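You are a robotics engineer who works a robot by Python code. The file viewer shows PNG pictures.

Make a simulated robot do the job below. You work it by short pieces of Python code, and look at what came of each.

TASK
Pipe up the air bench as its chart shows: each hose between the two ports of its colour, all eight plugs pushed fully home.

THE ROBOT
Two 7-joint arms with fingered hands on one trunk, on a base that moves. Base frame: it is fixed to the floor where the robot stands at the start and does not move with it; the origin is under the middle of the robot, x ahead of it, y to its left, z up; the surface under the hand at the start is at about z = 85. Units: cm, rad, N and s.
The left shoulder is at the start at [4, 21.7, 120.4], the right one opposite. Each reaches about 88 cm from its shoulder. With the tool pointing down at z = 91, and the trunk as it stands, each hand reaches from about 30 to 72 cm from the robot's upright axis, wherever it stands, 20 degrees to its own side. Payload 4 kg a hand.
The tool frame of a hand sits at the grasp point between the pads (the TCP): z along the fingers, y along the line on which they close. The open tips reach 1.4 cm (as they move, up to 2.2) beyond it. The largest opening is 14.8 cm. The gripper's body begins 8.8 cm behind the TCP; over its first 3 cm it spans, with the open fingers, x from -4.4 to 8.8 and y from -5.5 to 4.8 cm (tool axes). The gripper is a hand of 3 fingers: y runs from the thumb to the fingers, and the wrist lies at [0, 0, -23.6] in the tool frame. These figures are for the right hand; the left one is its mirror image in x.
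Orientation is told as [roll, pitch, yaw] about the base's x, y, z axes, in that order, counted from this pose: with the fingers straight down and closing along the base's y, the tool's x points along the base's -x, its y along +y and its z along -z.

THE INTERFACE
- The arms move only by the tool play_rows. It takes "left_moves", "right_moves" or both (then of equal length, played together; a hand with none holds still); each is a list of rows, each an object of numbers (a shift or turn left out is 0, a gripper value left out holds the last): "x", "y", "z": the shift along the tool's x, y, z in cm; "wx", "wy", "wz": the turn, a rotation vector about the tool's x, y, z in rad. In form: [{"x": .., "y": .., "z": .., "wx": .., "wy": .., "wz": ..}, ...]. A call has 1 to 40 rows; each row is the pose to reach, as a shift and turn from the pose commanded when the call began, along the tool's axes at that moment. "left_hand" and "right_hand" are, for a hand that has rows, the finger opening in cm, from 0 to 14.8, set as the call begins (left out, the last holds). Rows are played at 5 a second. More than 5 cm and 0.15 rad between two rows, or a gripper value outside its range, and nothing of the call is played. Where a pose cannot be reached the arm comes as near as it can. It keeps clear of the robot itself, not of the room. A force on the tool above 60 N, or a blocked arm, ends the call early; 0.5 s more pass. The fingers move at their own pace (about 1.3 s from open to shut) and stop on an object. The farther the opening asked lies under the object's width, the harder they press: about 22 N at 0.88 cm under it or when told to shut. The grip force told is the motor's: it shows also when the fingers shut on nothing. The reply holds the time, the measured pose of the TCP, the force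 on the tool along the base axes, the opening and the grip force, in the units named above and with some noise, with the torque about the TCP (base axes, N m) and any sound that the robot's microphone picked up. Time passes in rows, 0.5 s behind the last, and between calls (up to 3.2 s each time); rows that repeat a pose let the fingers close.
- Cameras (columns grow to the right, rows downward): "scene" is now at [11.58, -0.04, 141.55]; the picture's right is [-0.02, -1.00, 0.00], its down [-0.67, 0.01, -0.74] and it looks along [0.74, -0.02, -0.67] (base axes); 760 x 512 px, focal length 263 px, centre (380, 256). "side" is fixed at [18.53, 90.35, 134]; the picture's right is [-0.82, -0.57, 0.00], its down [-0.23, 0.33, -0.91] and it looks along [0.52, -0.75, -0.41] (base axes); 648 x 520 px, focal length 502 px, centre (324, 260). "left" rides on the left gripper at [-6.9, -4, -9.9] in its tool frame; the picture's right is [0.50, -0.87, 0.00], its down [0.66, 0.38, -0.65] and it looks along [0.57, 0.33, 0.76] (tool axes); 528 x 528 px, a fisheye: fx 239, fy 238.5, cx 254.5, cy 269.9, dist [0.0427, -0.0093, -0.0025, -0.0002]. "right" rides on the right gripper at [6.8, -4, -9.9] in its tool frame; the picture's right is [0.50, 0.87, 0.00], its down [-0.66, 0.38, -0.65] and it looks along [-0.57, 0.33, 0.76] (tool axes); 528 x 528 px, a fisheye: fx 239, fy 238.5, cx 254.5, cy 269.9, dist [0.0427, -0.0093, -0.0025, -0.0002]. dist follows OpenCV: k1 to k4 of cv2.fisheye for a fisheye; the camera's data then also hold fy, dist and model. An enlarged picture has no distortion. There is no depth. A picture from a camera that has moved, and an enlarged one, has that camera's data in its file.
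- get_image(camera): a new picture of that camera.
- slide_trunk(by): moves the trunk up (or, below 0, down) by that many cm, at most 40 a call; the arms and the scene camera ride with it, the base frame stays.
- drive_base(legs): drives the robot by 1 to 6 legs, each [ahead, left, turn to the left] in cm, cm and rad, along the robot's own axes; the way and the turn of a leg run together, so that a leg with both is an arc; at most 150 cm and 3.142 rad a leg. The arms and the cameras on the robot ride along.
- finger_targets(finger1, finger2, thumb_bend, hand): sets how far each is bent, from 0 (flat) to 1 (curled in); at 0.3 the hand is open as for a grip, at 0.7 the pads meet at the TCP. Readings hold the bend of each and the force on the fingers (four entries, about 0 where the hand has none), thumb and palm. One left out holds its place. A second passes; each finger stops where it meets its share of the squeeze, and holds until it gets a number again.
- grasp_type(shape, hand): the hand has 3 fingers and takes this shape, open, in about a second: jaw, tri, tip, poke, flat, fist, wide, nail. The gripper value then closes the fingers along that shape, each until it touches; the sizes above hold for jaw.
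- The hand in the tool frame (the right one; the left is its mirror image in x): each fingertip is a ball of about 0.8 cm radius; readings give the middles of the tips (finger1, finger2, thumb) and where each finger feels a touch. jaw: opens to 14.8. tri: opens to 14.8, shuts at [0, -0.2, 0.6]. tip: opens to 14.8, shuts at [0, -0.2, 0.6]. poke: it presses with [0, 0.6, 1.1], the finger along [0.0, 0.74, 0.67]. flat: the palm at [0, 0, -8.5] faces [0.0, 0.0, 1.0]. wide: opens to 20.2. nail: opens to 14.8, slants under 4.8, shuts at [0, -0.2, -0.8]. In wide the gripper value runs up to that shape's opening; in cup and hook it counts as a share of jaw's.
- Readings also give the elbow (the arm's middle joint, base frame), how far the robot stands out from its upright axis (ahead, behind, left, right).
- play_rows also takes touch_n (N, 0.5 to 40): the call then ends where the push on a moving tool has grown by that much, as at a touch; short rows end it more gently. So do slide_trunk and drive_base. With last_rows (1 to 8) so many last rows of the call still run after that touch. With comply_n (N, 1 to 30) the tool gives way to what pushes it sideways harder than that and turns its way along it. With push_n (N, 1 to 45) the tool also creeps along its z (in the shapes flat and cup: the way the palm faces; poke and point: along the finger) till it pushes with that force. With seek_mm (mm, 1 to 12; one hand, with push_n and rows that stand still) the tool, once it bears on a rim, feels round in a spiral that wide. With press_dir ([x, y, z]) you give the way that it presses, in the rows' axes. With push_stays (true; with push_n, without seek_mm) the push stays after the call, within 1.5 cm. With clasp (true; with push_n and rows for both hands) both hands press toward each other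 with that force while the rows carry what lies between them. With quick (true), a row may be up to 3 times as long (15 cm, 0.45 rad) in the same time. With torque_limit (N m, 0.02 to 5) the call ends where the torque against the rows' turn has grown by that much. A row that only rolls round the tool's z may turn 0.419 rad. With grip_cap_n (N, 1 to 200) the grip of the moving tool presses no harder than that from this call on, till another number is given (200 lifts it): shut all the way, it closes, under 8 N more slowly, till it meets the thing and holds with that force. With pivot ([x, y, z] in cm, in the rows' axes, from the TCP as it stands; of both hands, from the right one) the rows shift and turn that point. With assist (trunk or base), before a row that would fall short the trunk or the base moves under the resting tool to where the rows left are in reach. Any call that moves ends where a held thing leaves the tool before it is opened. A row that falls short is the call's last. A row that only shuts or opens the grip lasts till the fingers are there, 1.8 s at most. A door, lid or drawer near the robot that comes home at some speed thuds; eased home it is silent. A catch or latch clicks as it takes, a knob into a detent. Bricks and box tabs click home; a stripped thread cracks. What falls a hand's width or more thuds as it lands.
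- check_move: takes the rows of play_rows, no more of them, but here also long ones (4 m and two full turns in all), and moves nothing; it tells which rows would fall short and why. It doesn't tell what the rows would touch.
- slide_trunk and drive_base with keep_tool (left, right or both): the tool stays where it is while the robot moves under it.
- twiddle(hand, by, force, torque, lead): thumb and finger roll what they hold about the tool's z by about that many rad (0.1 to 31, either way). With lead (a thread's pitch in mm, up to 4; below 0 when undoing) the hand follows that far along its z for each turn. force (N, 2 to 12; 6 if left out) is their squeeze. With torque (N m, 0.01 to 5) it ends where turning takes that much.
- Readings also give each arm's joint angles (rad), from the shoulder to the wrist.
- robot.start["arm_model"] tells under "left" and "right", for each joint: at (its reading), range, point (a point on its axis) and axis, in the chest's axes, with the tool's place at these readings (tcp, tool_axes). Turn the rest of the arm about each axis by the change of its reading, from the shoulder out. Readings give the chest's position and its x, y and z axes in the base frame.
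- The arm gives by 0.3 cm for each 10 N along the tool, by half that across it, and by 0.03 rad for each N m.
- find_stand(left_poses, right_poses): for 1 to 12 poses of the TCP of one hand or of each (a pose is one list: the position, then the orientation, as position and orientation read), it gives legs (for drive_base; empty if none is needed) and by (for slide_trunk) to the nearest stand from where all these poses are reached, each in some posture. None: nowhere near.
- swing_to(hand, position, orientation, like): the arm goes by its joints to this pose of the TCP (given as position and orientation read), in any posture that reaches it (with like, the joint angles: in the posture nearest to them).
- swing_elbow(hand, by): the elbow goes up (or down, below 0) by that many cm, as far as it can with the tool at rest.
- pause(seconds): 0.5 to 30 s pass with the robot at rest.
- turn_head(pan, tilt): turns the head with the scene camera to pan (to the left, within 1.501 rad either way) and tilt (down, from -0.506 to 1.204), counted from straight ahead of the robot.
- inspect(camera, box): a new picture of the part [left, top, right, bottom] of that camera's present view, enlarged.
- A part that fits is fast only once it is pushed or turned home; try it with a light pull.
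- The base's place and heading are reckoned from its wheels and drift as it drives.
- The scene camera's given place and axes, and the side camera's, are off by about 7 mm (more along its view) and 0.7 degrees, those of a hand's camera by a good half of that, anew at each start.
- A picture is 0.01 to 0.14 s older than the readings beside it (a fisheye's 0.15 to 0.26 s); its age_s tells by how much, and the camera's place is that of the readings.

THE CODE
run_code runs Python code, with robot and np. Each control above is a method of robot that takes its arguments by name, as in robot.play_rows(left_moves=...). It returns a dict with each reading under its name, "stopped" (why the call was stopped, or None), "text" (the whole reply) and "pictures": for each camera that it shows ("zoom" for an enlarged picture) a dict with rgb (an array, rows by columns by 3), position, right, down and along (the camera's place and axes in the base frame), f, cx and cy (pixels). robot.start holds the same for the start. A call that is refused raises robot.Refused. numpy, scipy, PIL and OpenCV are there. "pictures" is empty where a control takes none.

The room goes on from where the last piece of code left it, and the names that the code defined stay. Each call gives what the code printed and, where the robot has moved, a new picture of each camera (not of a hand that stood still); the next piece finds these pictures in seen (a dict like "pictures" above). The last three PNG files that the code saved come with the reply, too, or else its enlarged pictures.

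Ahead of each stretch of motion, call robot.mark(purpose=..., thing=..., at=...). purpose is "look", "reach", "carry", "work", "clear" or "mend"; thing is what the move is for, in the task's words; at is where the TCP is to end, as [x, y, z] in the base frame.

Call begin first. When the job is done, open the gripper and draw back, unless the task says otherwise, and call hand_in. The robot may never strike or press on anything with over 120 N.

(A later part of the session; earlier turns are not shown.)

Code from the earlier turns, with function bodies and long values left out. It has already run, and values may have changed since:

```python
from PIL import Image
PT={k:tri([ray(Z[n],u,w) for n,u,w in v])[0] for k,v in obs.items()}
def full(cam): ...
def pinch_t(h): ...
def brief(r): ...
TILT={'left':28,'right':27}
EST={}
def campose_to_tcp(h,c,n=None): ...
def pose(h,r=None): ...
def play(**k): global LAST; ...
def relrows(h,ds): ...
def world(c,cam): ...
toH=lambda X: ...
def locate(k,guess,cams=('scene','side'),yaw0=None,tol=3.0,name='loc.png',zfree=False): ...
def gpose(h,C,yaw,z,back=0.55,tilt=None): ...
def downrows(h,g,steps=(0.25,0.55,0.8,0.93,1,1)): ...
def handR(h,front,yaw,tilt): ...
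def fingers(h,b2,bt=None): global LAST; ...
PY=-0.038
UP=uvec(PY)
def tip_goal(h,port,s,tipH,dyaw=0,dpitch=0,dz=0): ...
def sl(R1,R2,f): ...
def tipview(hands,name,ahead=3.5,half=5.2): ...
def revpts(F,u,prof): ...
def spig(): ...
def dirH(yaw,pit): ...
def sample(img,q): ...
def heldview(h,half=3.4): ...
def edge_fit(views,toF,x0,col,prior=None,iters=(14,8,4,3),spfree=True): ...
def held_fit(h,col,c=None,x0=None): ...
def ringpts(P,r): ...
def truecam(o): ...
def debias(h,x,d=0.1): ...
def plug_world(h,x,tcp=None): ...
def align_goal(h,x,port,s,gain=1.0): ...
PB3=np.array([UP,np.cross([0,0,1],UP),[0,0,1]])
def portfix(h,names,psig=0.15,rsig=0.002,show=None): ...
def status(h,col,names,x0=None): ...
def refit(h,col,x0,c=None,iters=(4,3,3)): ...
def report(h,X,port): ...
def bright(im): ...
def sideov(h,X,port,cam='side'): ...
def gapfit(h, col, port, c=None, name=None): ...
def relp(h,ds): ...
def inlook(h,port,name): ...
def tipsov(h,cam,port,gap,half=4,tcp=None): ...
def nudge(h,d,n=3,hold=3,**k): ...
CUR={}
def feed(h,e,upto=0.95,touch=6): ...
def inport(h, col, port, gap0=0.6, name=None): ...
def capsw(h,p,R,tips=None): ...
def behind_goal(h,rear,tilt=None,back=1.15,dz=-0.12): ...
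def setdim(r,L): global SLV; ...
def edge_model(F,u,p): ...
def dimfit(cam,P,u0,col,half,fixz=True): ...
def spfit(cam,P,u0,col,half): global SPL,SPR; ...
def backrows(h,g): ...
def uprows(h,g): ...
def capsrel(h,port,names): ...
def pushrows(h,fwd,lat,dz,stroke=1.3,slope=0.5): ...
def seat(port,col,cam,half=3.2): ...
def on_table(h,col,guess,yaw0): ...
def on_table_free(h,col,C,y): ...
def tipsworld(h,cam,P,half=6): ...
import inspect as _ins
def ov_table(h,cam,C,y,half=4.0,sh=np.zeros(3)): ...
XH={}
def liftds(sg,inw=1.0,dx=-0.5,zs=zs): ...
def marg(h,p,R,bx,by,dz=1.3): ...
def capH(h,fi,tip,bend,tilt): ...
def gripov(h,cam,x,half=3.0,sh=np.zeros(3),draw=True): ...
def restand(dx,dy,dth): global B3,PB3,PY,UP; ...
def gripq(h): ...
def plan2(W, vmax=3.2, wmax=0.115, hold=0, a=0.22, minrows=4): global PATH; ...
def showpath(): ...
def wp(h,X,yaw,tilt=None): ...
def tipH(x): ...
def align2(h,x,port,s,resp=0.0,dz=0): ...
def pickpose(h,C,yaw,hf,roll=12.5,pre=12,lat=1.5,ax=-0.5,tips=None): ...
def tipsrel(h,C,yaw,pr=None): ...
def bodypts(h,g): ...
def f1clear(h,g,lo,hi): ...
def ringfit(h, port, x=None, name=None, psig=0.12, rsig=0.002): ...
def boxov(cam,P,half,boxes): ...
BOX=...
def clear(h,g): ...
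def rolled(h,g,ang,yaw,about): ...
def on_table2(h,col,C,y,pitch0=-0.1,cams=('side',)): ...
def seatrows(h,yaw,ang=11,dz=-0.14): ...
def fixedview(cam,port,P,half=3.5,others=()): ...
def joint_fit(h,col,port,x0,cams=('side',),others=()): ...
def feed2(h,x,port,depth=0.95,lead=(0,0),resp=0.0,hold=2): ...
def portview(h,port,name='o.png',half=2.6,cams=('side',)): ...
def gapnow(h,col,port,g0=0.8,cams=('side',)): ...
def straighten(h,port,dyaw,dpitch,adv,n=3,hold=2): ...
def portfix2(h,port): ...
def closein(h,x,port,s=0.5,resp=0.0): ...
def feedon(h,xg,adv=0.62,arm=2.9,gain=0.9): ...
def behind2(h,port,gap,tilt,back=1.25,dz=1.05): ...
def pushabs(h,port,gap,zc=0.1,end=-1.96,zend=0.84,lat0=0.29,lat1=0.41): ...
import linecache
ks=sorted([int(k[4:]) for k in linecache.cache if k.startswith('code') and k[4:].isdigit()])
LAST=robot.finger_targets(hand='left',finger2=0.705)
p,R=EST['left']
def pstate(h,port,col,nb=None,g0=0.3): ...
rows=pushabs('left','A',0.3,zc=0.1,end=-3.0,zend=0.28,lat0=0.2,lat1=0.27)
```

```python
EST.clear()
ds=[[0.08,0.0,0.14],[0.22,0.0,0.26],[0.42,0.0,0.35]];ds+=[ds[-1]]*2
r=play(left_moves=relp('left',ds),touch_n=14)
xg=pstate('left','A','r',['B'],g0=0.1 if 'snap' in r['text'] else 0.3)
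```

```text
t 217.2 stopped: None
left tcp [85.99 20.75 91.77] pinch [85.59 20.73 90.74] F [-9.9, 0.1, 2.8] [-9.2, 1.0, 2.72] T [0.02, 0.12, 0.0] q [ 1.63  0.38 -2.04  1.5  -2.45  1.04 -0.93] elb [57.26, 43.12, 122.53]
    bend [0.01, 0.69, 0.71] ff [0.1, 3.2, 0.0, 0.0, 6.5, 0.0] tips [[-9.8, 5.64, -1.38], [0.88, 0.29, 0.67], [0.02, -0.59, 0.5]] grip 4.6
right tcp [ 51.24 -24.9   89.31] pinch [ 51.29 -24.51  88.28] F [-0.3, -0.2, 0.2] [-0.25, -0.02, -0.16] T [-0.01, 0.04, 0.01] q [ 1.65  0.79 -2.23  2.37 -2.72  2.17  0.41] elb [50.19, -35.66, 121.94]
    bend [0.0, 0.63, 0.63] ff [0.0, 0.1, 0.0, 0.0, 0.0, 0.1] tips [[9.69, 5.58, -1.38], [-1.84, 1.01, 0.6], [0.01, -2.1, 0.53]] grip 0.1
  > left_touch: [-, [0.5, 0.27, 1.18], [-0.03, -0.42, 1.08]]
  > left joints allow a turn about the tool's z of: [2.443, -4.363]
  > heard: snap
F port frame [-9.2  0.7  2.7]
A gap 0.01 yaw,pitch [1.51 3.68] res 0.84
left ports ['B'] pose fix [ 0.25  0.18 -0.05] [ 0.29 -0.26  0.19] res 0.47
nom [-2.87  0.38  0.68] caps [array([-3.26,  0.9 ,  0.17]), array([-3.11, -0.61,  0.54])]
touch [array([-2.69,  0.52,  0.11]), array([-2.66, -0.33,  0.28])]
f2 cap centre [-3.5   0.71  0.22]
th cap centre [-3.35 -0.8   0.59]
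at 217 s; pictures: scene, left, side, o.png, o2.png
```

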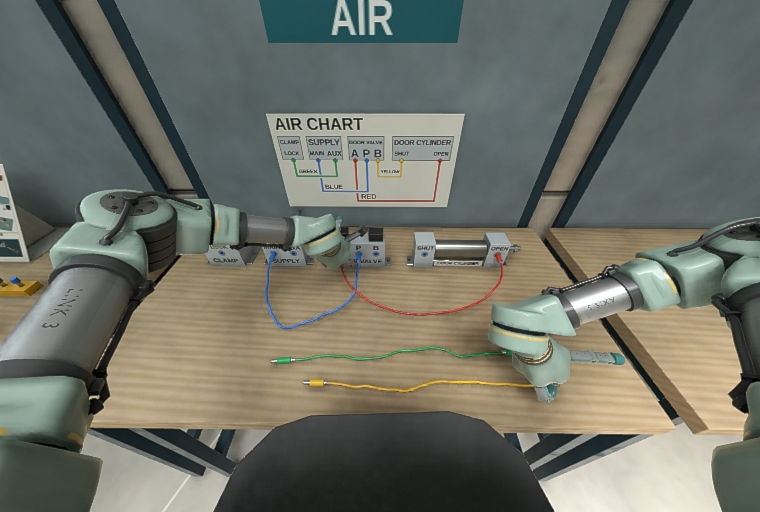

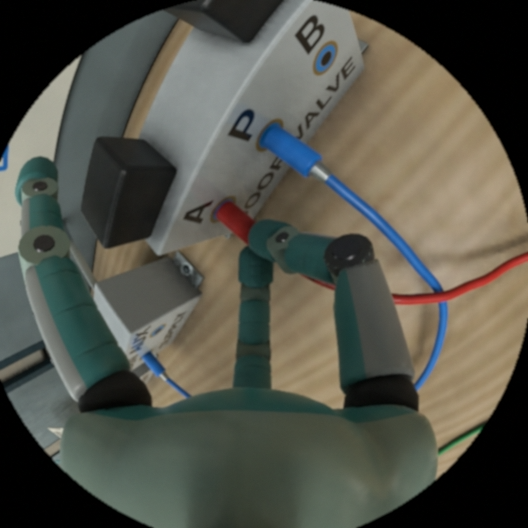

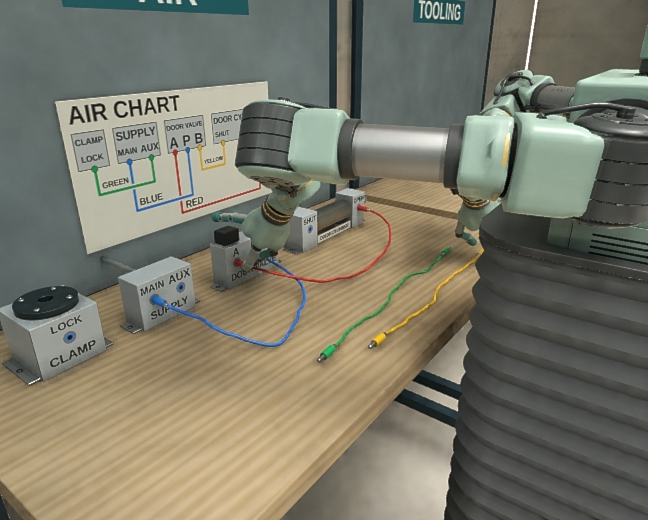

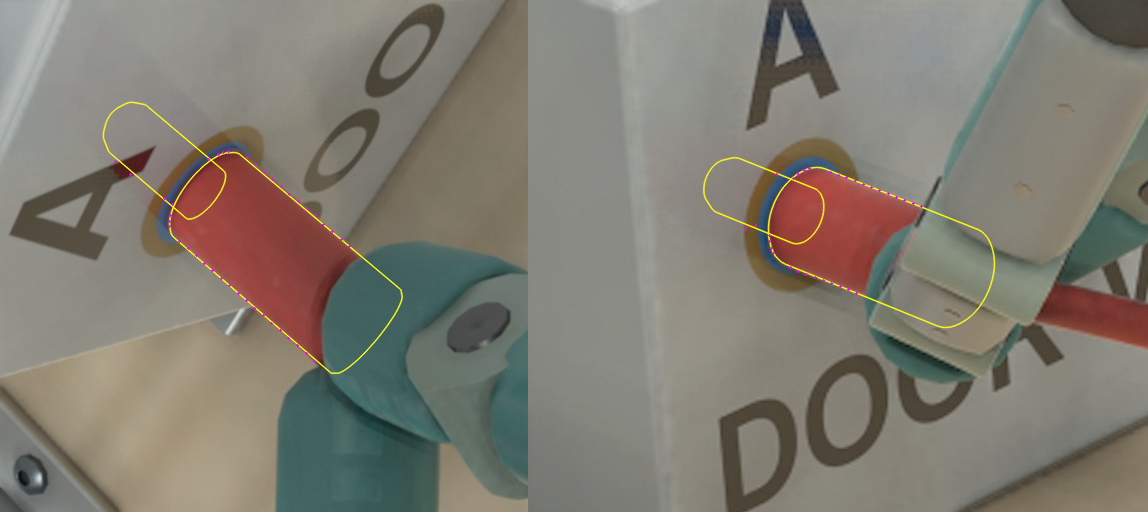

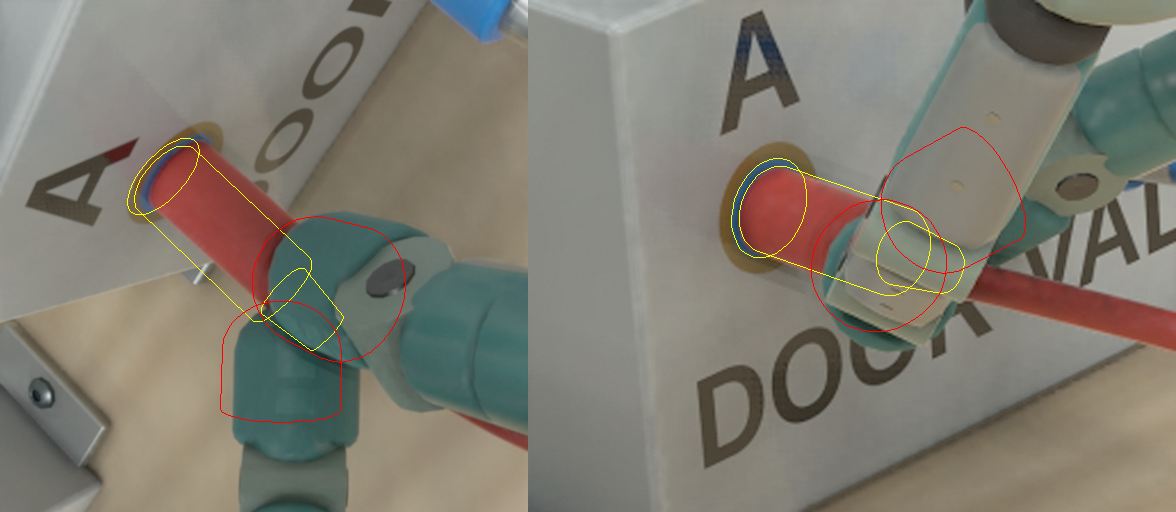

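```python
print({k:v.round(2) for k,v in PT.items()});print(BOX)
CUR['yL']=locate('yL',CUR['yL'][0],cams=('scene','side'),yaw0=CUR['yL'][1])
for t in (30,34,36):
    print(t,'yL',marg('left',*gpose('left',*CUR['yL'],86.1,tilt=t),18.63,10.2),'yR',marg('right',*gpose('right',*CUR['yR'],86.1,tilt=t),18.63,10.2))
    for h,port in(('left','B'),('right','SHUT')):
        g=wp(h,PT[port]-3.2*UP+[0,0,0.2],np.degrees(PY),t);print('   ',h,port,marg(h,*g,18.63,10.2),clear(h,g))
```

```text
{'LOCK': array([90.47, 57.4 , 90.44]), 'MAIN': array([89.94, 41.42, 90.44]), 'AUX': array([89.74, 35.43, 90.44]), 'A': array([89.24, 20.65, 90.44]), 'P': array([89.06, 15.45, 90.44]), 'B': array([88.89, 10.27, 90.44]), 'SHUT': array([88.39, -4.5 , 90.44]), 'OPEN': array([ 87.65, -26.46,  90.44]), 'bL': array([76.82, 40.87, 85.71]), 'gL': array([60.03, 31.34, 85.71]), 'rL': array([59.88, 56.44, 85.71]), 'yL': array([52.96, 23.29, 85.71]), 'bR': array([ 73.34, -15.39,  85.71]), 'gR': array([ 58.85, -21.03,  85.71]), 'rR': array([55.03, -9.77, 85.71]), 'yR': array([ 51.33, -25.04,  85.71])}
{'supply': ('AUX', [0.15, -3.4, -5.44], [6, 9.4, 3.86]), 'valve': ('A', [0.15, -13.2, -5.44], [5.5, 2.8, 3.86]), 'coilA': ('A', [1.2, -2.5, 3.86], [4.8, 2.3, 6.7]), 'coilB': ('B', [1.2, -2.4, 3.86], [4.8, 2.6, 6.7]), 'open': ('OPEN', [0.15, -2.65, -5.44], [6, 2.5, 3.86]), 'shut': ('SHUT', [0.15, -2.5, -5.44], [6, 2.5, 3.86]), 'clamp': ('LOCK', [0.15, -5, -5.44], [9, 5, 5.3])}
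yL [52.95 23.33  1.53 -0.    0.  ] 87.73041043714846 res 0.028404595188557993 ['scene', 'side']
30 yL 0.42 yR 0.18
    left B 0.52 {'f1': (0.5, 'coilB'), 'cam': (6.7, 'coilB'), 'palm': (5.7, 'coilB'), 'thumb': (3.3, 'valve'), 'f2': (3.4, 'valve')}
    right SHUT 0.53 {'f1': (3.0, 'shut'), 'cam': (7.7, 'coilB'), 'palm': (6.4, 'shut'), 'thumb': (3.3, 'shut'), 'f2': (3.4, 'shut')}
34 yL 0.44 yR 0.19
    left B 0.48 {'f1': (0.9, 'coilB'), 'cam': (7.2, 'coilB'), 'palm': (6.3, 'coilB'), 'thumb': (3.4, 'valve'), 'f2': (3.5, 'valve')}
    right SHUT 0.42 {'f1': (3.6, 'shut'), 'cam': (8.1, 'coilB'), 'palm': (6.7, 'shut'), 'thumb': (3.4, 'shut'), 'f2': (3.5, 'shut')}
36 yL 0.43 yR 0.2
    left B 0.44 {'f1': (1.2, 'coilB'), 'cam': (7.4, 'coilB'), 'palm': (6.5, 'coilB'), 'thumb': (3.4, 'valve'), 'f2': (3.5, 'valve')}
    right SHUT 0.37 {'f1': (3.9, 'shut'), 'cam': (8.3, 'coilB'), 'palm': (6.9, 'shut'), 'thumb': (3.4, 'shut'), 'f2': (3.5, 'shut')}
at 217 s; pictures: loc.png
```

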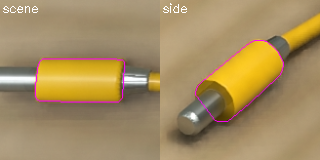

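```python
TILT['left']=35
p,R=pose('left',LAST)
hl=gpose('left',*CUR['yL'],90.0,back=0.55)
W={'left':[(p-UP*1.8+[0,0,3.0],R),wp('left',[69,22.5,96],40,35),wp('left',[55,22.8,92.5],84),hl]}
mv=plan2(W,vmax=4,wmax=0.14,hold=1);showpath();print(robot.check_move(**mv)['text'][:300]);print([min(v[0] for v in clear('left',q).values()) for q in PATH['left']])
robot.mark(purpose='clear',thing='red plug in DOOR VALVE A',at=[float(v) for v in W['left'][0][0]])
fingers('left',0.635)
```

```text
0 {'left': ([85.2, 20.8, 91.6], -1.0)} 
1 {'left': ([84.3, 20.8, 93.4], -1.0)} 
2 {'left': ([81.6, 20.9, 94.5], 1.0)} 
3 {'left': ([78.4, 21.3, 95.2], 9.0)} 
4 {'left': ([76.0, 21.7, 95.6], 17.0)} 
5 {'left': ([73.8, 22.0, 95.8], 25.0)} 
6 {'left': ([71.6, 22.3, 95.9], 33.0)} 
7 {'left': ([69.2, 22.5, 96.0], 41.0)} 
8 {'left': ([66.7, 22.6, 95.9], 49.0)} 
9 {'left': ([64.4, 22.6, 95.6], 56.0)} 
10 {'left': ([62.2, 22.7, 95.2], 64.0)} 
11 {'left': ([59.8, 22.8, 94.5], 72.0)} 
12 {'left': ([57.2, 22.8, 93.5], 80.0)} 
13 {'left': ([54.8, 22.8, 92.4], 86.0)} 
14 {'left': ([53.5, 22.8, 90.9], 88.0)} 
15 {'left': ([52.9, 22.8, 90.0], 89.0)} 
every row is in reach
left fingertips at the last pose, as now bent (base frame): [[53.1, 31.6, 98.4], [52.4, 23.0, 89.8], [53.6, 23.1, 90.2]]
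[2.1, 3.8, 4.9, 6.4, 8.3, 10.6, 13.2, 16.1, 19.1, 21.7, 23.4, 24.7, 26.3, 27.8, 28.4, 28.8]
t 218.6 stopped: None
left tcp [86.31 20.84 91.65] pinch [85.92 20.82 90.62] F [0.0, -0.7, 0.0] [-2.63, 0.38, 1.06] T [-0.02, 0.01, 0.0] q [ 1.63  0.37 -2.04  1.5  -2.46  1.04 -0.93] elb [57.39, 42.83, 122.29]
    bend [0.01, 0.63, 0.63] ff [0.1, 0.1, 0.0, 0.0, 0.0, 0.0] tips [[-9.8, 5.64, -1.38], [1.86, 0.92, 0.59], [-0.03, -2.2, 0.55]] grip 0.1
right tcp [ 51.42 -25.02  89.52] pinch [ 51.47 -24.63  88.49] F [-0.1, -0.2, -0.8] [0.01, 0.08, 0.03] T [-0.01, 0.02, -0.01] q [ 1.65  0.79 -2.24  2.37 -2.72  2.17  0.41] elb [50.19, -35.66, 121.94]
    bend [0.0, 0.63, 0.63] ff [0.0, 0.0, 0.0, 0.0, 0.0, 0.1] tips [[9.69, 5.58, -1.38], [-1.84, 1.01, 0.6], [0.01, -2.1, 0.53]] grip 0.1
at 219 s; pictures: scene, left, side
```

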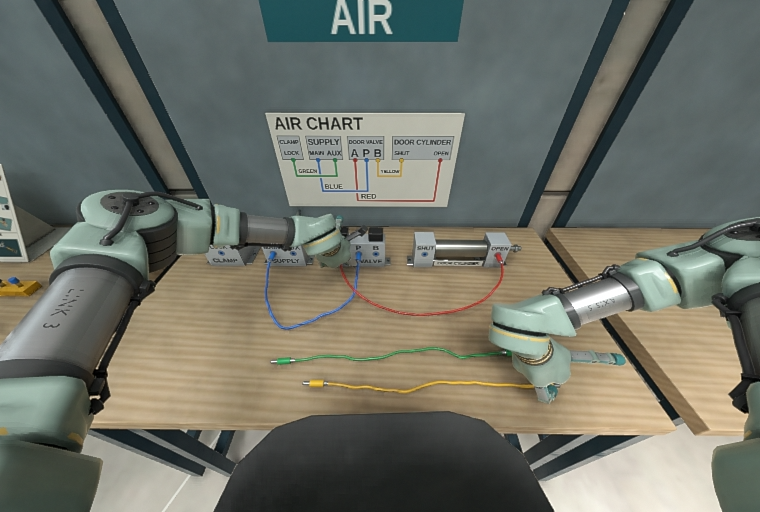

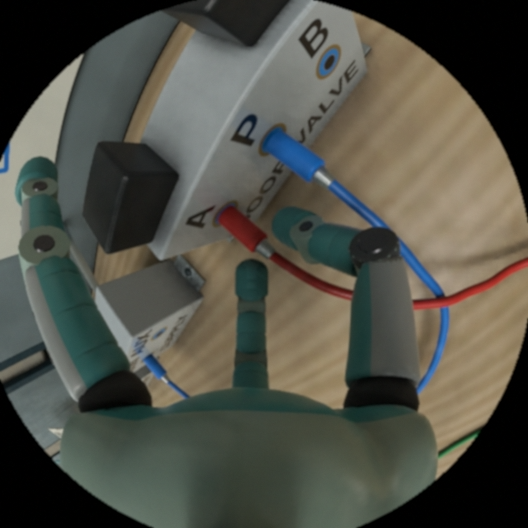

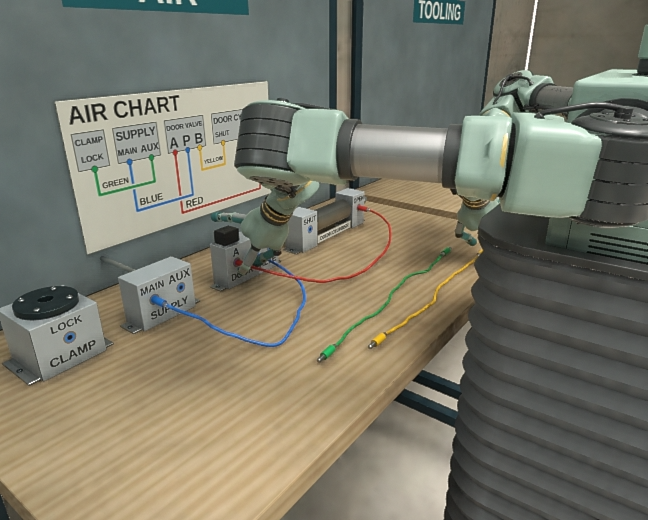

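```python
p,R=pose('left',LAST);W['left'][0]=(p-UP*1.8+[0,0,3.0],R)
mv=plan2(W,vmax=4,wmax=0.14,hold=1)
robot.mark(purpose='reach',thing='yellow hose, left plug',at=[float(v) for v in hl[0]])
r=play(**mv)
```

```text
t 222.3 stopped: None
left tcp [52.65 23.   91.11] pinch [52.67 22.58 90.09] F [0.2, -0.4, -0.1]  T [0.01, 0.01, 0.04] q [ 1.56  0.15 -1.96  2.1  -2.43  2.29  0.59] elb [58.79, 34.64, 120.22]
    bend [0.01, 0.63, 0.63] ff [0.0, 0.1, 0.0, 0.1, 0.0, 0.1] tips [[-9.8, 5.64, -1.38], [1.86, 0.92, 0.59], [0.07, -1.99, 0.6]] grip 0.0
right tcp [ 51.4  -25.05  89.5 ] pinch [ 51.45 -24.66  88.47] F [0.1, -0.2, -0.2]  T [0.0, 0.0, 0.0] q [ 1.65  0.79 -2.24  2.37 -2.72  2.17  0.41] elb [50.19, -35.66, 121.94]
    bend [0.0, 0.63, 0.63] ff [0.0, 0.0, 0.1, 0.1, 0.1, 0.0] tips [[9.69, 5.58, -1.38], [-1.84, 1.01, 0.6], [0.01, -2.1, 0.53]] grip 0.1
  > left joints allow a turn about the tool's z of: [3.84, -2.793]
at 222 s; pictures: scene, left, side
```

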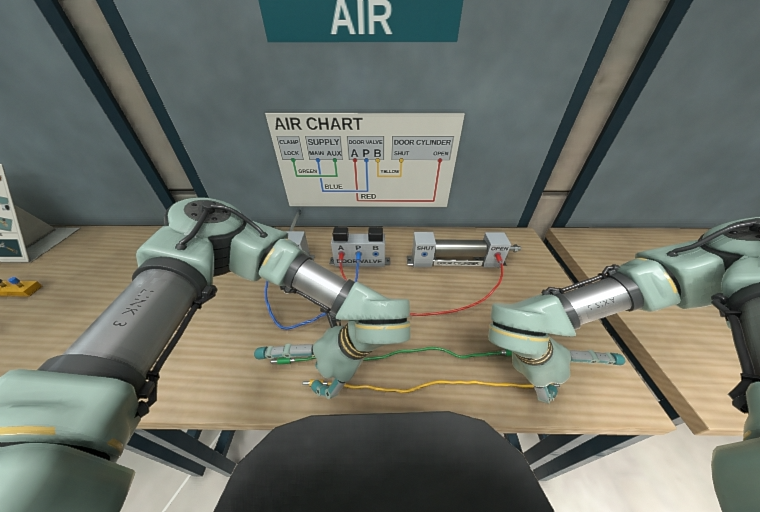

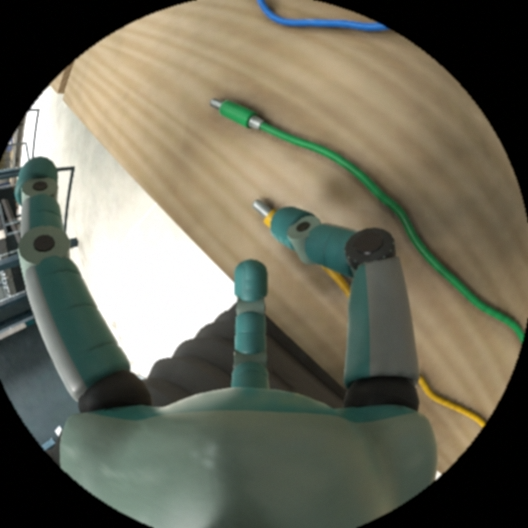

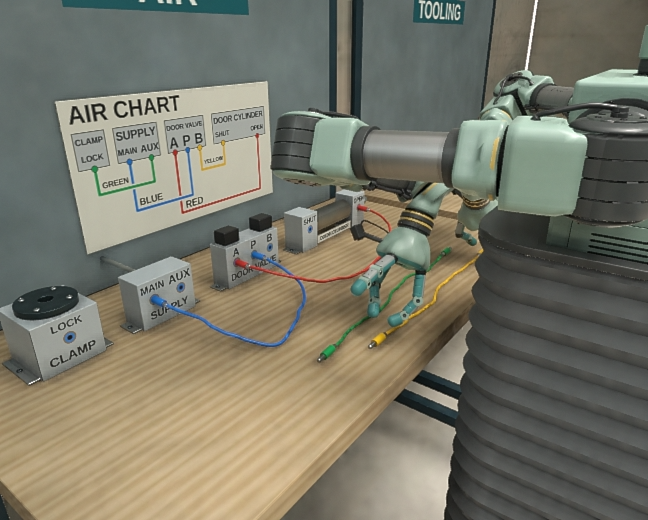

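```python
h='right';C,y,im=on_table(h,'y',*CUR['yR']);EST[h]=campose_to_tcp(h,full(h));print(C,np.degrees(y),EST[h][0]+EST[h][1]@pinch_t(h));tipsrel(h,C,y)
CUR['yR']=(C,y)
g=gpose(h,C,y,86.2,back=0.55);tipsrel(h,C,y,g)
Image.fromarray(np.hstack([bright(im)[:512],ov_table(h,'scene',C,y),ov_table(h,'side',C,y)])).save('o.png')
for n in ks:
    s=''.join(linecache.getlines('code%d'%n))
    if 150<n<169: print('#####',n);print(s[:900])
```

```text
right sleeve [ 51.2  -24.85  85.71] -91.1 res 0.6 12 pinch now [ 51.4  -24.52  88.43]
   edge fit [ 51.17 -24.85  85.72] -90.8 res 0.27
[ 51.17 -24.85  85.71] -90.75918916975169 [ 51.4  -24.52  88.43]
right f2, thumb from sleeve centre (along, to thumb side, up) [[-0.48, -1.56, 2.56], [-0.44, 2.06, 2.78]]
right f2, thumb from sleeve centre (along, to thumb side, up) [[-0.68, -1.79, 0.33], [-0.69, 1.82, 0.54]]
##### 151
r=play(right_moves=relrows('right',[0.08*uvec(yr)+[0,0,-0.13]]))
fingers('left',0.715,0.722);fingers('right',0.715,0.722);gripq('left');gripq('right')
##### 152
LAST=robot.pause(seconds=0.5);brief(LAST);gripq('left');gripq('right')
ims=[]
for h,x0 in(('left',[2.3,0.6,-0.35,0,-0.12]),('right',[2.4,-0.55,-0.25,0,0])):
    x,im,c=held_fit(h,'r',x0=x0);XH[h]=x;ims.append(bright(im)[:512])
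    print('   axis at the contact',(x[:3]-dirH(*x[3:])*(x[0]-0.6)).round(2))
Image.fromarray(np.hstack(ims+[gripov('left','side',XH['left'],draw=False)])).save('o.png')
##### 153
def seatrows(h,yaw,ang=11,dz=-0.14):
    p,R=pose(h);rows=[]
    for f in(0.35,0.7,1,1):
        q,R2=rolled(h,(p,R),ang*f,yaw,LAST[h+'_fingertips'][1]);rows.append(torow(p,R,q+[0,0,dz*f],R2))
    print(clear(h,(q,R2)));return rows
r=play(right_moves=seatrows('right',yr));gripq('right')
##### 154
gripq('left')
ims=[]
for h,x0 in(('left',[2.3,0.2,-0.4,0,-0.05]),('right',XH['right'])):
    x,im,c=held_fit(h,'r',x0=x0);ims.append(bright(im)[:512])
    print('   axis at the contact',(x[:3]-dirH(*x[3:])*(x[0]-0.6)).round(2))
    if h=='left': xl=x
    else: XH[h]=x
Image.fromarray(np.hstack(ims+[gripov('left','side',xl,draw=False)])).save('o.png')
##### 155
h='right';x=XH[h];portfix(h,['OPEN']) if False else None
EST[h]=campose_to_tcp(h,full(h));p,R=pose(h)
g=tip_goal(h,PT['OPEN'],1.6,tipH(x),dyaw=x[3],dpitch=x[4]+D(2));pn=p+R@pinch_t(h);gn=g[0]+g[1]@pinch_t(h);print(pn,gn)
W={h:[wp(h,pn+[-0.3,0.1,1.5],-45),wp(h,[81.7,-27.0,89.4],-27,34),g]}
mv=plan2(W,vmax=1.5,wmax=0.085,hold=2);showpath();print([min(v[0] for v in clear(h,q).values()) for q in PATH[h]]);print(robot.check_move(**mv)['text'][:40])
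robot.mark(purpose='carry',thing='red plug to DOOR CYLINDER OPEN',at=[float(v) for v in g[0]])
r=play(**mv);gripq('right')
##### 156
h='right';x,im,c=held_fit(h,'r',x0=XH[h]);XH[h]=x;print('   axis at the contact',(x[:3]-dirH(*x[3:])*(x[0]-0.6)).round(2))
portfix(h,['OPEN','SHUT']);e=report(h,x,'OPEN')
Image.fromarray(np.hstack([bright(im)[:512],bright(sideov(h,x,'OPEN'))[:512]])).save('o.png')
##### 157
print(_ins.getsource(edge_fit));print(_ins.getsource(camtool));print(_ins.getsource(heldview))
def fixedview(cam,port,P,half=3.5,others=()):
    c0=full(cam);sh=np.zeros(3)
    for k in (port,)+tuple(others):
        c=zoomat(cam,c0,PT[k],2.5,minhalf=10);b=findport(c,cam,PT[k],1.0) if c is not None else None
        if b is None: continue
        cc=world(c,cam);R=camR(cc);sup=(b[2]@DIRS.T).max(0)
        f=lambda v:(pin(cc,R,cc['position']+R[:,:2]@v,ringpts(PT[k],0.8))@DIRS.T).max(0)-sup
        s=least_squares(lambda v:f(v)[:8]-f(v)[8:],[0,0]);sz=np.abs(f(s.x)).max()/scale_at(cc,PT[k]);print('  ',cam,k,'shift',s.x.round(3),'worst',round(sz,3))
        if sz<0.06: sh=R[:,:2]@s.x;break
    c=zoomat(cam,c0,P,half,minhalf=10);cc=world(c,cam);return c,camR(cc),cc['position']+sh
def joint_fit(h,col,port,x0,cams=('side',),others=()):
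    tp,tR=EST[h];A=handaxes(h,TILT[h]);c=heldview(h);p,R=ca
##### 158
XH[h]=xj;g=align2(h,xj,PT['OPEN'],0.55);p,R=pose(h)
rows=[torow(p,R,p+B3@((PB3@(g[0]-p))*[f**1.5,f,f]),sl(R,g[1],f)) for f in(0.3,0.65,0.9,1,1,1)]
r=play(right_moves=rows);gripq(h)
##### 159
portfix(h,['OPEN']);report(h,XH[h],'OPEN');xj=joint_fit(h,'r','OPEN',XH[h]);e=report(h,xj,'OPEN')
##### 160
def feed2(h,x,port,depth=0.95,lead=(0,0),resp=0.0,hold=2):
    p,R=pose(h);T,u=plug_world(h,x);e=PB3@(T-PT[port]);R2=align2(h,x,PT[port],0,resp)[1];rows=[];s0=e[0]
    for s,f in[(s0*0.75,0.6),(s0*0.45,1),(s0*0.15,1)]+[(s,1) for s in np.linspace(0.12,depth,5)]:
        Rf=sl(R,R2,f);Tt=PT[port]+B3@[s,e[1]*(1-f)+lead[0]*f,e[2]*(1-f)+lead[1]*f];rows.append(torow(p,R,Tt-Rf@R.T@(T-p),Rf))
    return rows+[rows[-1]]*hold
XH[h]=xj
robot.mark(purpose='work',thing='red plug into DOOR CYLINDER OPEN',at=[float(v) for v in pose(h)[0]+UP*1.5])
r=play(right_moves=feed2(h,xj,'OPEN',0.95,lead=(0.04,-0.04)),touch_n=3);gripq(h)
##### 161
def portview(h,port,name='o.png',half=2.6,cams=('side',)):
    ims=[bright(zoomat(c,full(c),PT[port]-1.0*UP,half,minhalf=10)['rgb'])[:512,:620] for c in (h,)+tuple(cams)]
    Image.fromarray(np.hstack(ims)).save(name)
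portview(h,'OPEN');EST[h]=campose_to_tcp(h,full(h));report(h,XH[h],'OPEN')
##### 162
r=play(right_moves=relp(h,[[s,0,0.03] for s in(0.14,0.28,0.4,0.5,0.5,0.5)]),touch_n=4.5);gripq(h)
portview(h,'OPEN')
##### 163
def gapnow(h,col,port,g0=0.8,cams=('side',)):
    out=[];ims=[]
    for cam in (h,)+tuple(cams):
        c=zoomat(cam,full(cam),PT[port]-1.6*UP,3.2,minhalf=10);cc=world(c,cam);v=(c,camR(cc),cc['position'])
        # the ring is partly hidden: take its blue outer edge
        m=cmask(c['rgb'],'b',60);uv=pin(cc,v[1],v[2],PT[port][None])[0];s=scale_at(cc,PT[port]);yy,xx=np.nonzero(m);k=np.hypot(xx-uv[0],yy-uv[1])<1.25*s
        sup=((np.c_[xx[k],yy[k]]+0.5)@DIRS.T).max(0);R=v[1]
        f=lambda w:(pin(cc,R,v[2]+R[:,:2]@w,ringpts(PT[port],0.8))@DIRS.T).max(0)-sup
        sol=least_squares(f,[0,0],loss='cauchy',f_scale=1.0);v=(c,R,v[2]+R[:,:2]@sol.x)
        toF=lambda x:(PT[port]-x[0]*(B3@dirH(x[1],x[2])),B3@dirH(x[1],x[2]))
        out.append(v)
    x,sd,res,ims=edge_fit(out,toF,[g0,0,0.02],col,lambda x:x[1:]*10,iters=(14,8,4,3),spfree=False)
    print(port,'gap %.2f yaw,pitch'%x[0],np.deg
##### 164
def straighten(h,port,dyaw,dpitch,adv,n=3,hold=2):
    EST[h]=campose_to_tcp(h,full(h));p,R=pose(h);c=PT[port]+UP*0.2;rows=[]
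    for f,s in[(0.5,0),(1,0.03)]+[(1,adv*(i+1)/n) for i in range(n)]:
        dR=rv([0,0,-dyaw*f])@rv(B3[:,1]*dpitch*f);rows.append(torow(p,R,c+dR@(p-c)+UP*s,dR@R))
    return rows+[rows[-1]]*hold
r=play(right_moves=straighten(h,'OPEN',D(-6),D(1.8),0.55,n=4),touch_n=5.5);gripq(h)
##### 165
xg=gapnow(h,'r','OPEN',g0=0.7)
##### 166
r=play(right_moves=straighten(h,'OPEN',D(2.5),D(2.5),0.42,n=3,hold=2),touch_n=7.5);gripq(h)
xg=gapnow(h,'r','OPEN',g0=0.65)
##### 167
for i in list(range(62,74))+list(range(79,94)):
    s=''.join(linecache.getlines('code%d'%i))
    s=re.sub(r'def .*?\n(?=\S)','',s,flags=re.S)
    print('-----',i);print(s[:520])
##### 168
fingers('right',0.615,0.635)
at 222 s; pictures: o.png
```

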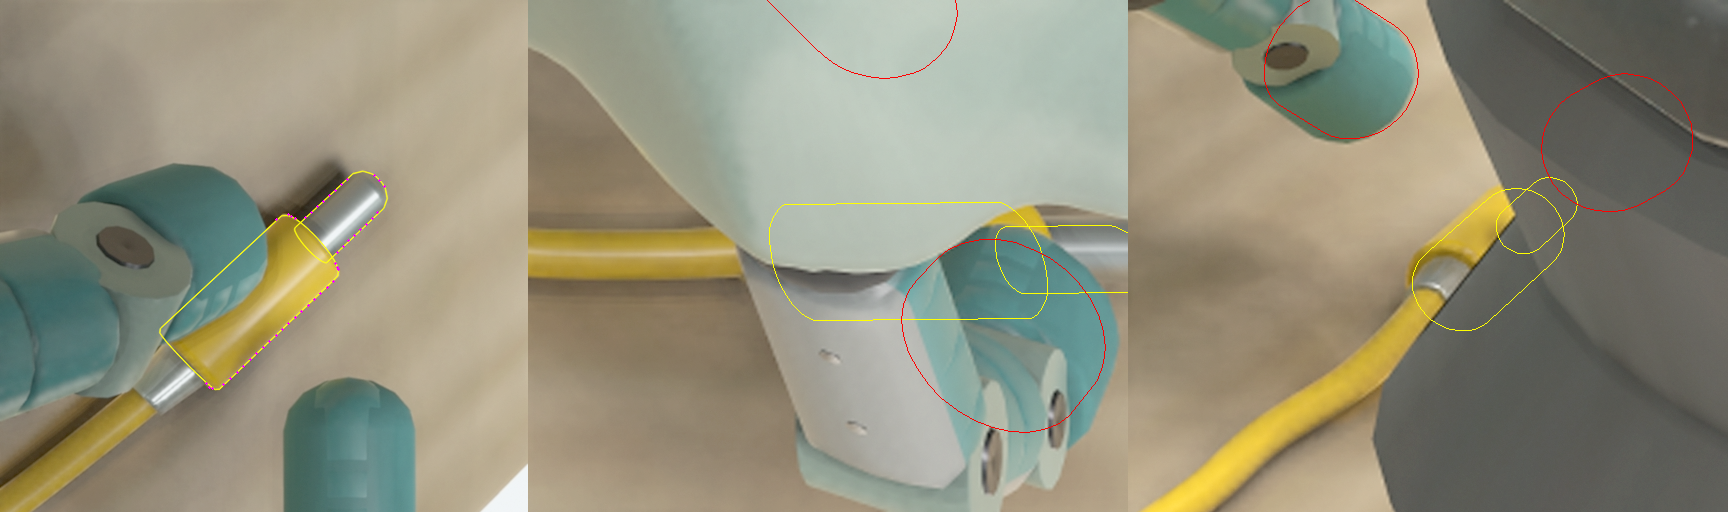

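```python
g=gpose(h,C,y,86.19,back=0.55)
robot.mark(purpose='reach',thing='yellow hose, right plug',at=[float(v) for v in g[0]])
r=play(right_moves=downrows(h,g,(0.3,0.62,0.87,1,1,1)))
C2,y2,im=on_table(h,'y',C,y);EST[h]=campose_to_tcp(h,full(h));print(C2,np.degrees(y2),EST[h][0]+EST[h][1]@pinch_t(h));tipsrel(h,C2,y2)
Image.fromarray(np.hstack([bright(im)[:512],ov_table(h,'side',C2,y2)])).save('o.png')
```

```text
t 223.6 stopped: None
left tcp [52.66 23.03 91.11] pinch [52.68 22.61 90.09] F [0.5, -0.3, 0.3] [0.32, -0.03, -0.23] T [-0.03, -0.04, 0.02] q [ 1.56  0.15 -1.96  2.1  -2.43  2.29  0.59] elb [58.95, 34.78, 120.22]
    bend [0.01, 0.63, 0.63] ff [0.0, 0.1, 0.0, 0.0, 0.1, 0.1] tips [[-9.8, 5.64, -1.38], [1.86, 0.92, 0.59], [0.07, -1.99, 0.6]] grip 0.0
right tcp [ 51.24 -24.76  87.24] pinch [ 51.29 -24.36  86.21] F [0.0, 0.3, 0.1] [0.08, 0.03, 0.0] T [0.0, 0.0, -0.01] q [ 1.59  0.78 -2.25  2.35 -2.77  2.15  0.44] elb [50.53, -35.11, 120.3]
    bend [0.0, 0.63, 0.63] ff [0.0, 0.1, 0.1, 0.0, 0.0, 0.0] tips [[9.69, 5.58, -1.38], [-1.84, 1.01, 0.6], [0.01, -2.1, 0.53]] grip 0.1
  > right joints allow a turn about the tool's z of: [2.618, -3.665]
right sleeve [ 51.37 -24.95  85.71] -90.8 res 1.1 12 pinch now [ 51.21 -24.46  86.12]
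   edge fit [ 51.32 -24.98  85.65] -90.9 res 0.18
[ 51.32 -24.98  85.71] -90.85693838221594 [ 51.21 -24.46  86.12]
right f2, thumb from sleeve centre (along, to thumb side, up) [[-0.65, -1.9, 0.25], [-0.65, 1.71, 0.47]]
at 224 s; pictures: scene, right, side, o.png
```

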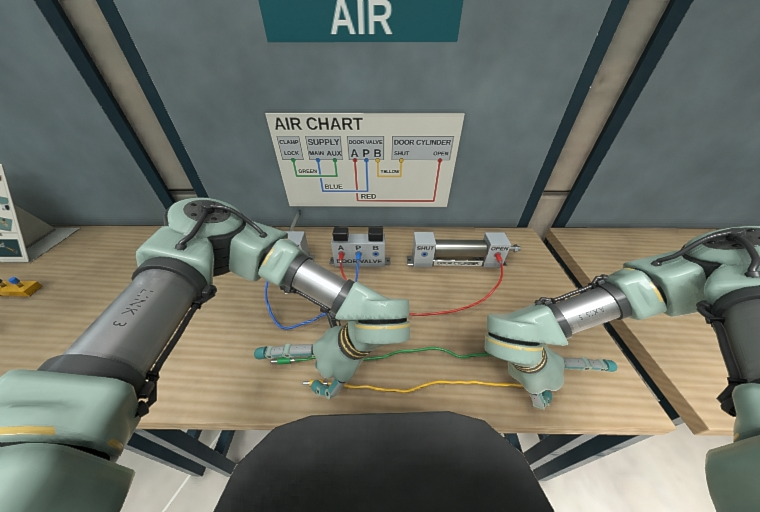

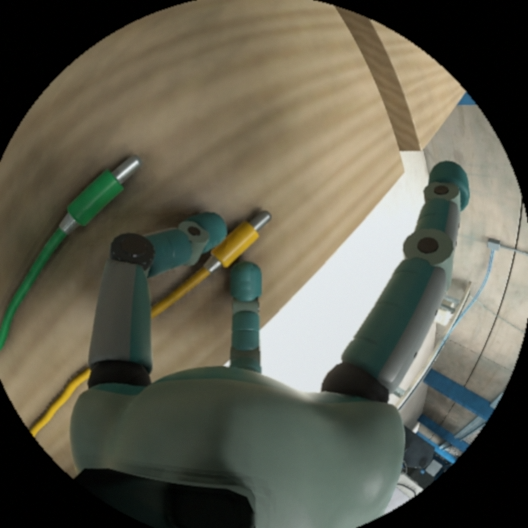

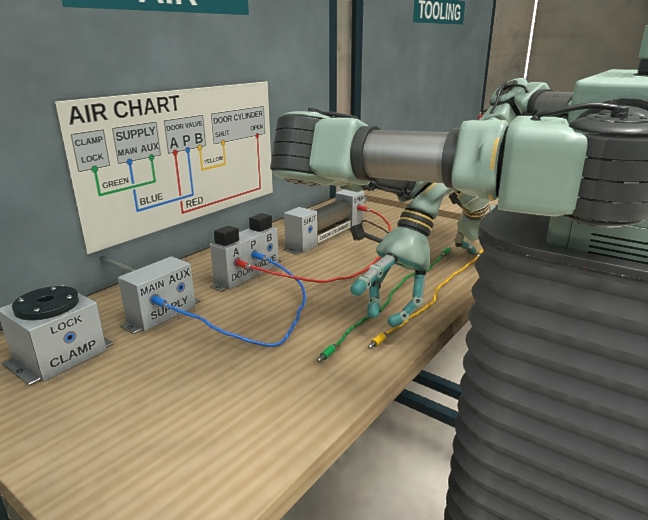

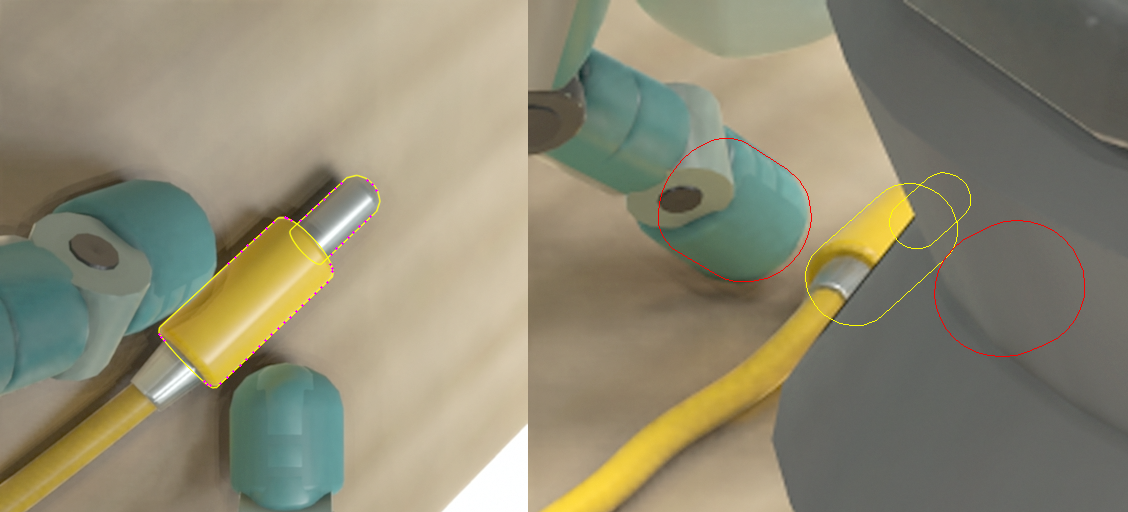

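```python
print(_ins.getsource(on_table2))
for i in range(3):
    o=on_table2(h,'y',C2,y2,0.0,cams=());EST[h]=campose_to_tcp(h,full(h));tipsrel(h,o[0][0],o[0][1])
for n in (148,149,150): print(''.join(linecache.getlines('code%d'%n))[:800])
```

```text
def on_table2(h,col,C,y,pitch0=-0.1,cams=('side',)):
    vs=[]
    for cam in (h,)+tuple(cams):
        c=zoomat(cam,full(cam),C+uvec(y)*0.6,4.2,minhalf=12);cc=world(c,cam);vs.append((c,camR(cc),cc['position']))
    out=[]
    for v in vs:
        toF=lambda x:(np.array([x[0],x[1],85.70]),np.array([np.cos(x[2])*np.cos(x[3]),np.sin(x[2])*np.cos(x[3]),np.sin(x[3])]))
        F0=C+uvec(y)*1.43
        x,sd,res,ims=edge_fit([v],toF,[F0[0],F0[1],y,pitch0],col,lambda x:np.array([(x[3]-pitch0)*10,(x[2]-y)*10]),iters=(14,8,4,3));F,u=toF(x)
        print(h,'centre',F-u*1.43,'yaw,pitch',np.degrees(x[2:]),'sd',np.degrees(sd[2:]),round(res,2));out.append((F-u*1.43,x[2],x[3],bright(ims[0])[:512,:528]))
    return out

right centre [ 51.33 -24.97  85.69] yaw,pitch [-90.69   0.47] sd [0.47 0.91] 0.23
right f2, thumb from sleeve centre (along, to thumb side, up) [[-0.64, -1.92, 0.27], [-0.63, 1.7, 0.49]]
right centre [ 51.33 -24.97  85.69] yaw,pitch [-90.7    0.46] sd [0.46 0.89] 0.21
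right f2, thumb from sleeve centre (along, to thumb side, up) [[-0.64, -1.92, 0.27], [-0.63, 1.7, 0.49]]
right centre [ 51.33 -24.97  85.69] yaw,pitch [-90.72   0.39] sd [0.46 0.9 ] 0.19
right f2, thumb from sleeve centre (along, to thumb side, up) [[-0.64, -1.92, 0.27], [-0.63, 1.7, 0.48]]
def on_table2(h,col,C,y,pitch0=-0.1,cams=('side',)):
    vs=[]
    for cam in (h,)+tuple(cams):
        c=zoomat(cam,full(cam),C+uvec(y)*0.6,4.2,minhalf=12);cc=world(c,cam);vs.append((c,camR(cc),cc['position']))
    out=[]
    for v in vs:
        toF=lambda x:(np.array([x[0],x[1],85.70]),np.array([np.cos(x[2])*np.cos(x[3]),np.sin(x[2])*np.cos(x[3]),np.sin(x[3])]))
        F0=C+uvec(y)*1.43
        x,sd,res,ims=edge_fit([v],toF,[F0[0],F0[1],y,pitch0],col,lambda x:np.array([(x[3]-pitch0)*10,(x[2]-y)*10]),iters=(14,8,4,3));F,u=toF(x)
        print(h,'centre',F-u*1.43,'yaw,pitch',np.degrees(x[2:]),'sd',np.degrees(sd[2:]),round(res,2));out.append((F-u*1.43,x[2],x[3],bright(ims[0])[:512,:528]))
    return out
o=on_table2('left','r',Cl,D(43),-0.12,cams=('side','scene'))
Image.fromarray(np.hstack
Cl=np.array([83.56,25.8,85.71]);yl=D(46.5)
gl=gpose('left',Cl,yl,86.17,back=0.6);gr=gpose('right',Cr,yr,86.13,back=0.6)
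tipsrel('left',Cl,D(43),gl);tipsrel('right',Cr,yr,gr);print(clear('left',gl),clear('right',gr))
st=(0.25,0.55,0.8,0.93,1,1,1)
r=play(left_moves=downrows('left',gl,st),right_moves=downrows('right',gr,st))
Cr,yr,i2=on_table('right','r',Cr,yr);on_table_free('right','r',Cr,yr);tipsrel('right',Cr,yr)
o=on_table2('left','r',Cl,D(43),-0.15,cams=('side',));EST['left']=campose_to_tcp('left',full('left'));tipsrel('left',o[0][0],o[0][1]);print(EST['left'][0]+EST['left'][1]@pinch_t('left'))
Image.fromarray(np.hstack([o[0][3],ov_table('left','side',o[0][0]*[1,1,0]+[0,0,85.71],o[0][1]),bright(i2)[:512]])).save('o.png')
at 224 s; pictures: 1218_zoom.png, 1221_zoom.png, 1224_zoom.png
```

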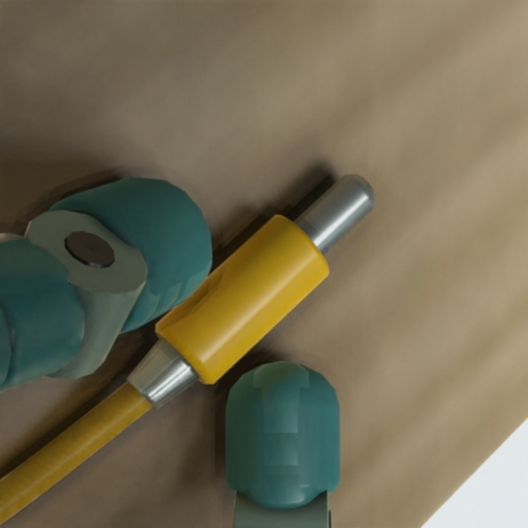

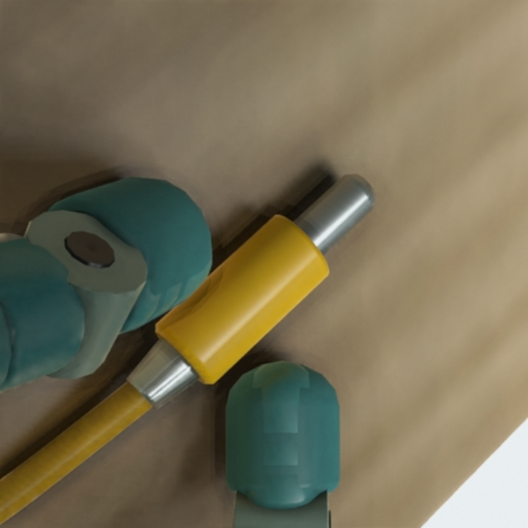

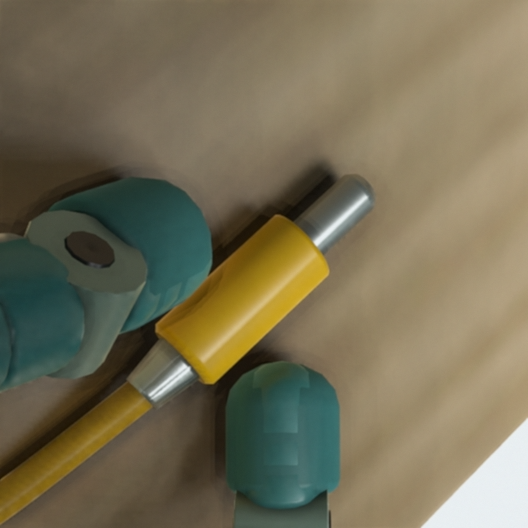

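```python
for i in range(2): o=on_table_free(h,'y',C2,y2)
Image.fromarray(np.zeros((8,8,3),np.uint8)).save('o.png')
```

```text
right [ 51.3  -24.99  -1.58  85.63] [0.02 0.01 0.   0.03] 0.26853256069404874 [ 57.68 -22.38  97.71] 862.3 0.22
right [ 51.31 -24.99  -1.58  85.64] [0.01 0.01 0.   0.03] 0.2683051544063051 [ 57.68 -22.38  97.71] 862.3 0.22
at 224 s; pictures: o.png
```

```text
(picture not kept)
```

```python
fingers(h,0.715,0.722);gripq(h)
LAST=robot.pause(seconds=0.5);brief(LAST);gripq(h)
x,im,c=held_fit(h,'y',x0=[2.4,-0.55,-0.3,0,0]);XH[h]=x;print('   axis at the contact',(x[:3]-dirH(*x[3:])*(x[0]-0.6)).round(2))
Image.fromarray(np.hstack([bright(im)[:512],gripov(h,'side',x,draw=False)])).save('o.png')
```

```text
t 224.8 stopped: None
left tcp [52.66 23.03 91.1 ] pinch [52.68 22.61 90.08] F [1.0, -0.4, 0.2] [0.04, -0.16, 0.05] T [0.01, 0.0, -0.02] q [ 1.56  0.15 -1.96  2.1  -2.43  2.29  0.59] elb [58.99, 34.96, 120.36]
    bend [0.01, 0.63, 0.63] ff [0.1, 0.0, 0.0, 0.1, 0.0, 0.0] tips [[-9.8, 5.64, -1.38], [1.86, 0.92, 0.59], [0.07, -1.99, 0.6]] grip 0.1
right tcp [ 51.25 -24.77  87.24] pinch [ 51.3  -24.37  86.21] F [-0.7, -0.4, 0.4] [-0.07, 0.09, 0.29] T [0.0, -0.01, -0.01] q [ 1.59  0.78 -2.25  2.35 -2.77  2.15  0.44] elb [50.53, -35.11, 120.3]
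    bend [0.0, 0.64, 0.7] ff [0.0, 9.6, 0.1, 0.0, 9.8, 0.0] tips [[9.69, 5.58, -1.38], [-1.16, 1.42, 0.82], [0.03, -0.18, 0.36]] grip 9.7
  > right_touch: [-, [-0.92, 0.9, 1.04], [-0.49, -0.17, 1.2]]
right tips apart 2.05 tipsH [[0.64, -1.82, 0.13], [0.56, 0.15, 0.71]] chord 1.16 touchH [[0.73, -1.24, -0.06], [0.69, -0.09, -0.24]] rel [[0.09, 0.58, -0.19], [0.13, -0.24, -0.95]]
t 225.3 stopped: None
left tcp [52.66 23.03 91.11] pinch [52.68 22.61 90.09] F [-0.4, -0.3, -0.6] [-0.35, 0.09, -0.06] T [0.03, 0.0, 0.01] q [ 1.56  0.15 -1.96  2.1  -2.43  2.29  0.59] elb [58.99, 34.96, 120.36]
    bend [0.01, 0.63, 0.63] ff [0.0, 0.0, 0.1, 0.0, 0.0, 0.0] tips [[-9.8, 5.64, -1.38], [1.86, 0.92, 0.59], [0.07, -1.99, 0.6]] grip 0.1
right tcp [ 51.25 -24.77  87.24] pinch [ 51.3  -24.37  86.21] F [-0.6, 0.2, -0.2] [-0.08, 0.77, 0.1] T [-0.01, 0.0, 0.0] q [ 1.59  0.78 -2.25  2.35 -2.77  2.15  0.44] elb [50.53, -35.11, 120.3]
    bend [0.0, 0.64, 0.7] ff [0.1, 9.2, 0.0, 0.0, 9.3, 0.0] tips [[9.69, 5.58, -1.38], [-1.16, 1.42, 0.82], [0.03, -0.18, 0.36]] grip 9.2
  > right_touch: [-, [-1.04, 0.92, 1.02], [-0.39, -0.16, 1.25]]
right tips apart 2.05 tipsH [[0.64, -1.82, 0.13], [0.56, 0.15, 0.71]] chord 1.28 touchH [[0.64, -1.31, -0.1], [0.79, -0.05, -0.23]] rel [[-0.0, 0.5, -0.23], [0.24, -0.19, -0.94]]
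right front [ 2.37 -0.55 -0.45] yaw,pitch [ 1.17 -4.19] tip [ 3.96 -0.52 -0.56] sd [0.01 0.02 0.04] [0.51 0.82] res 0.61
   axis at the contact [ 0.61 -0.59 -0.32]
at 225 s; pictures: scene, right, side, o.png
```

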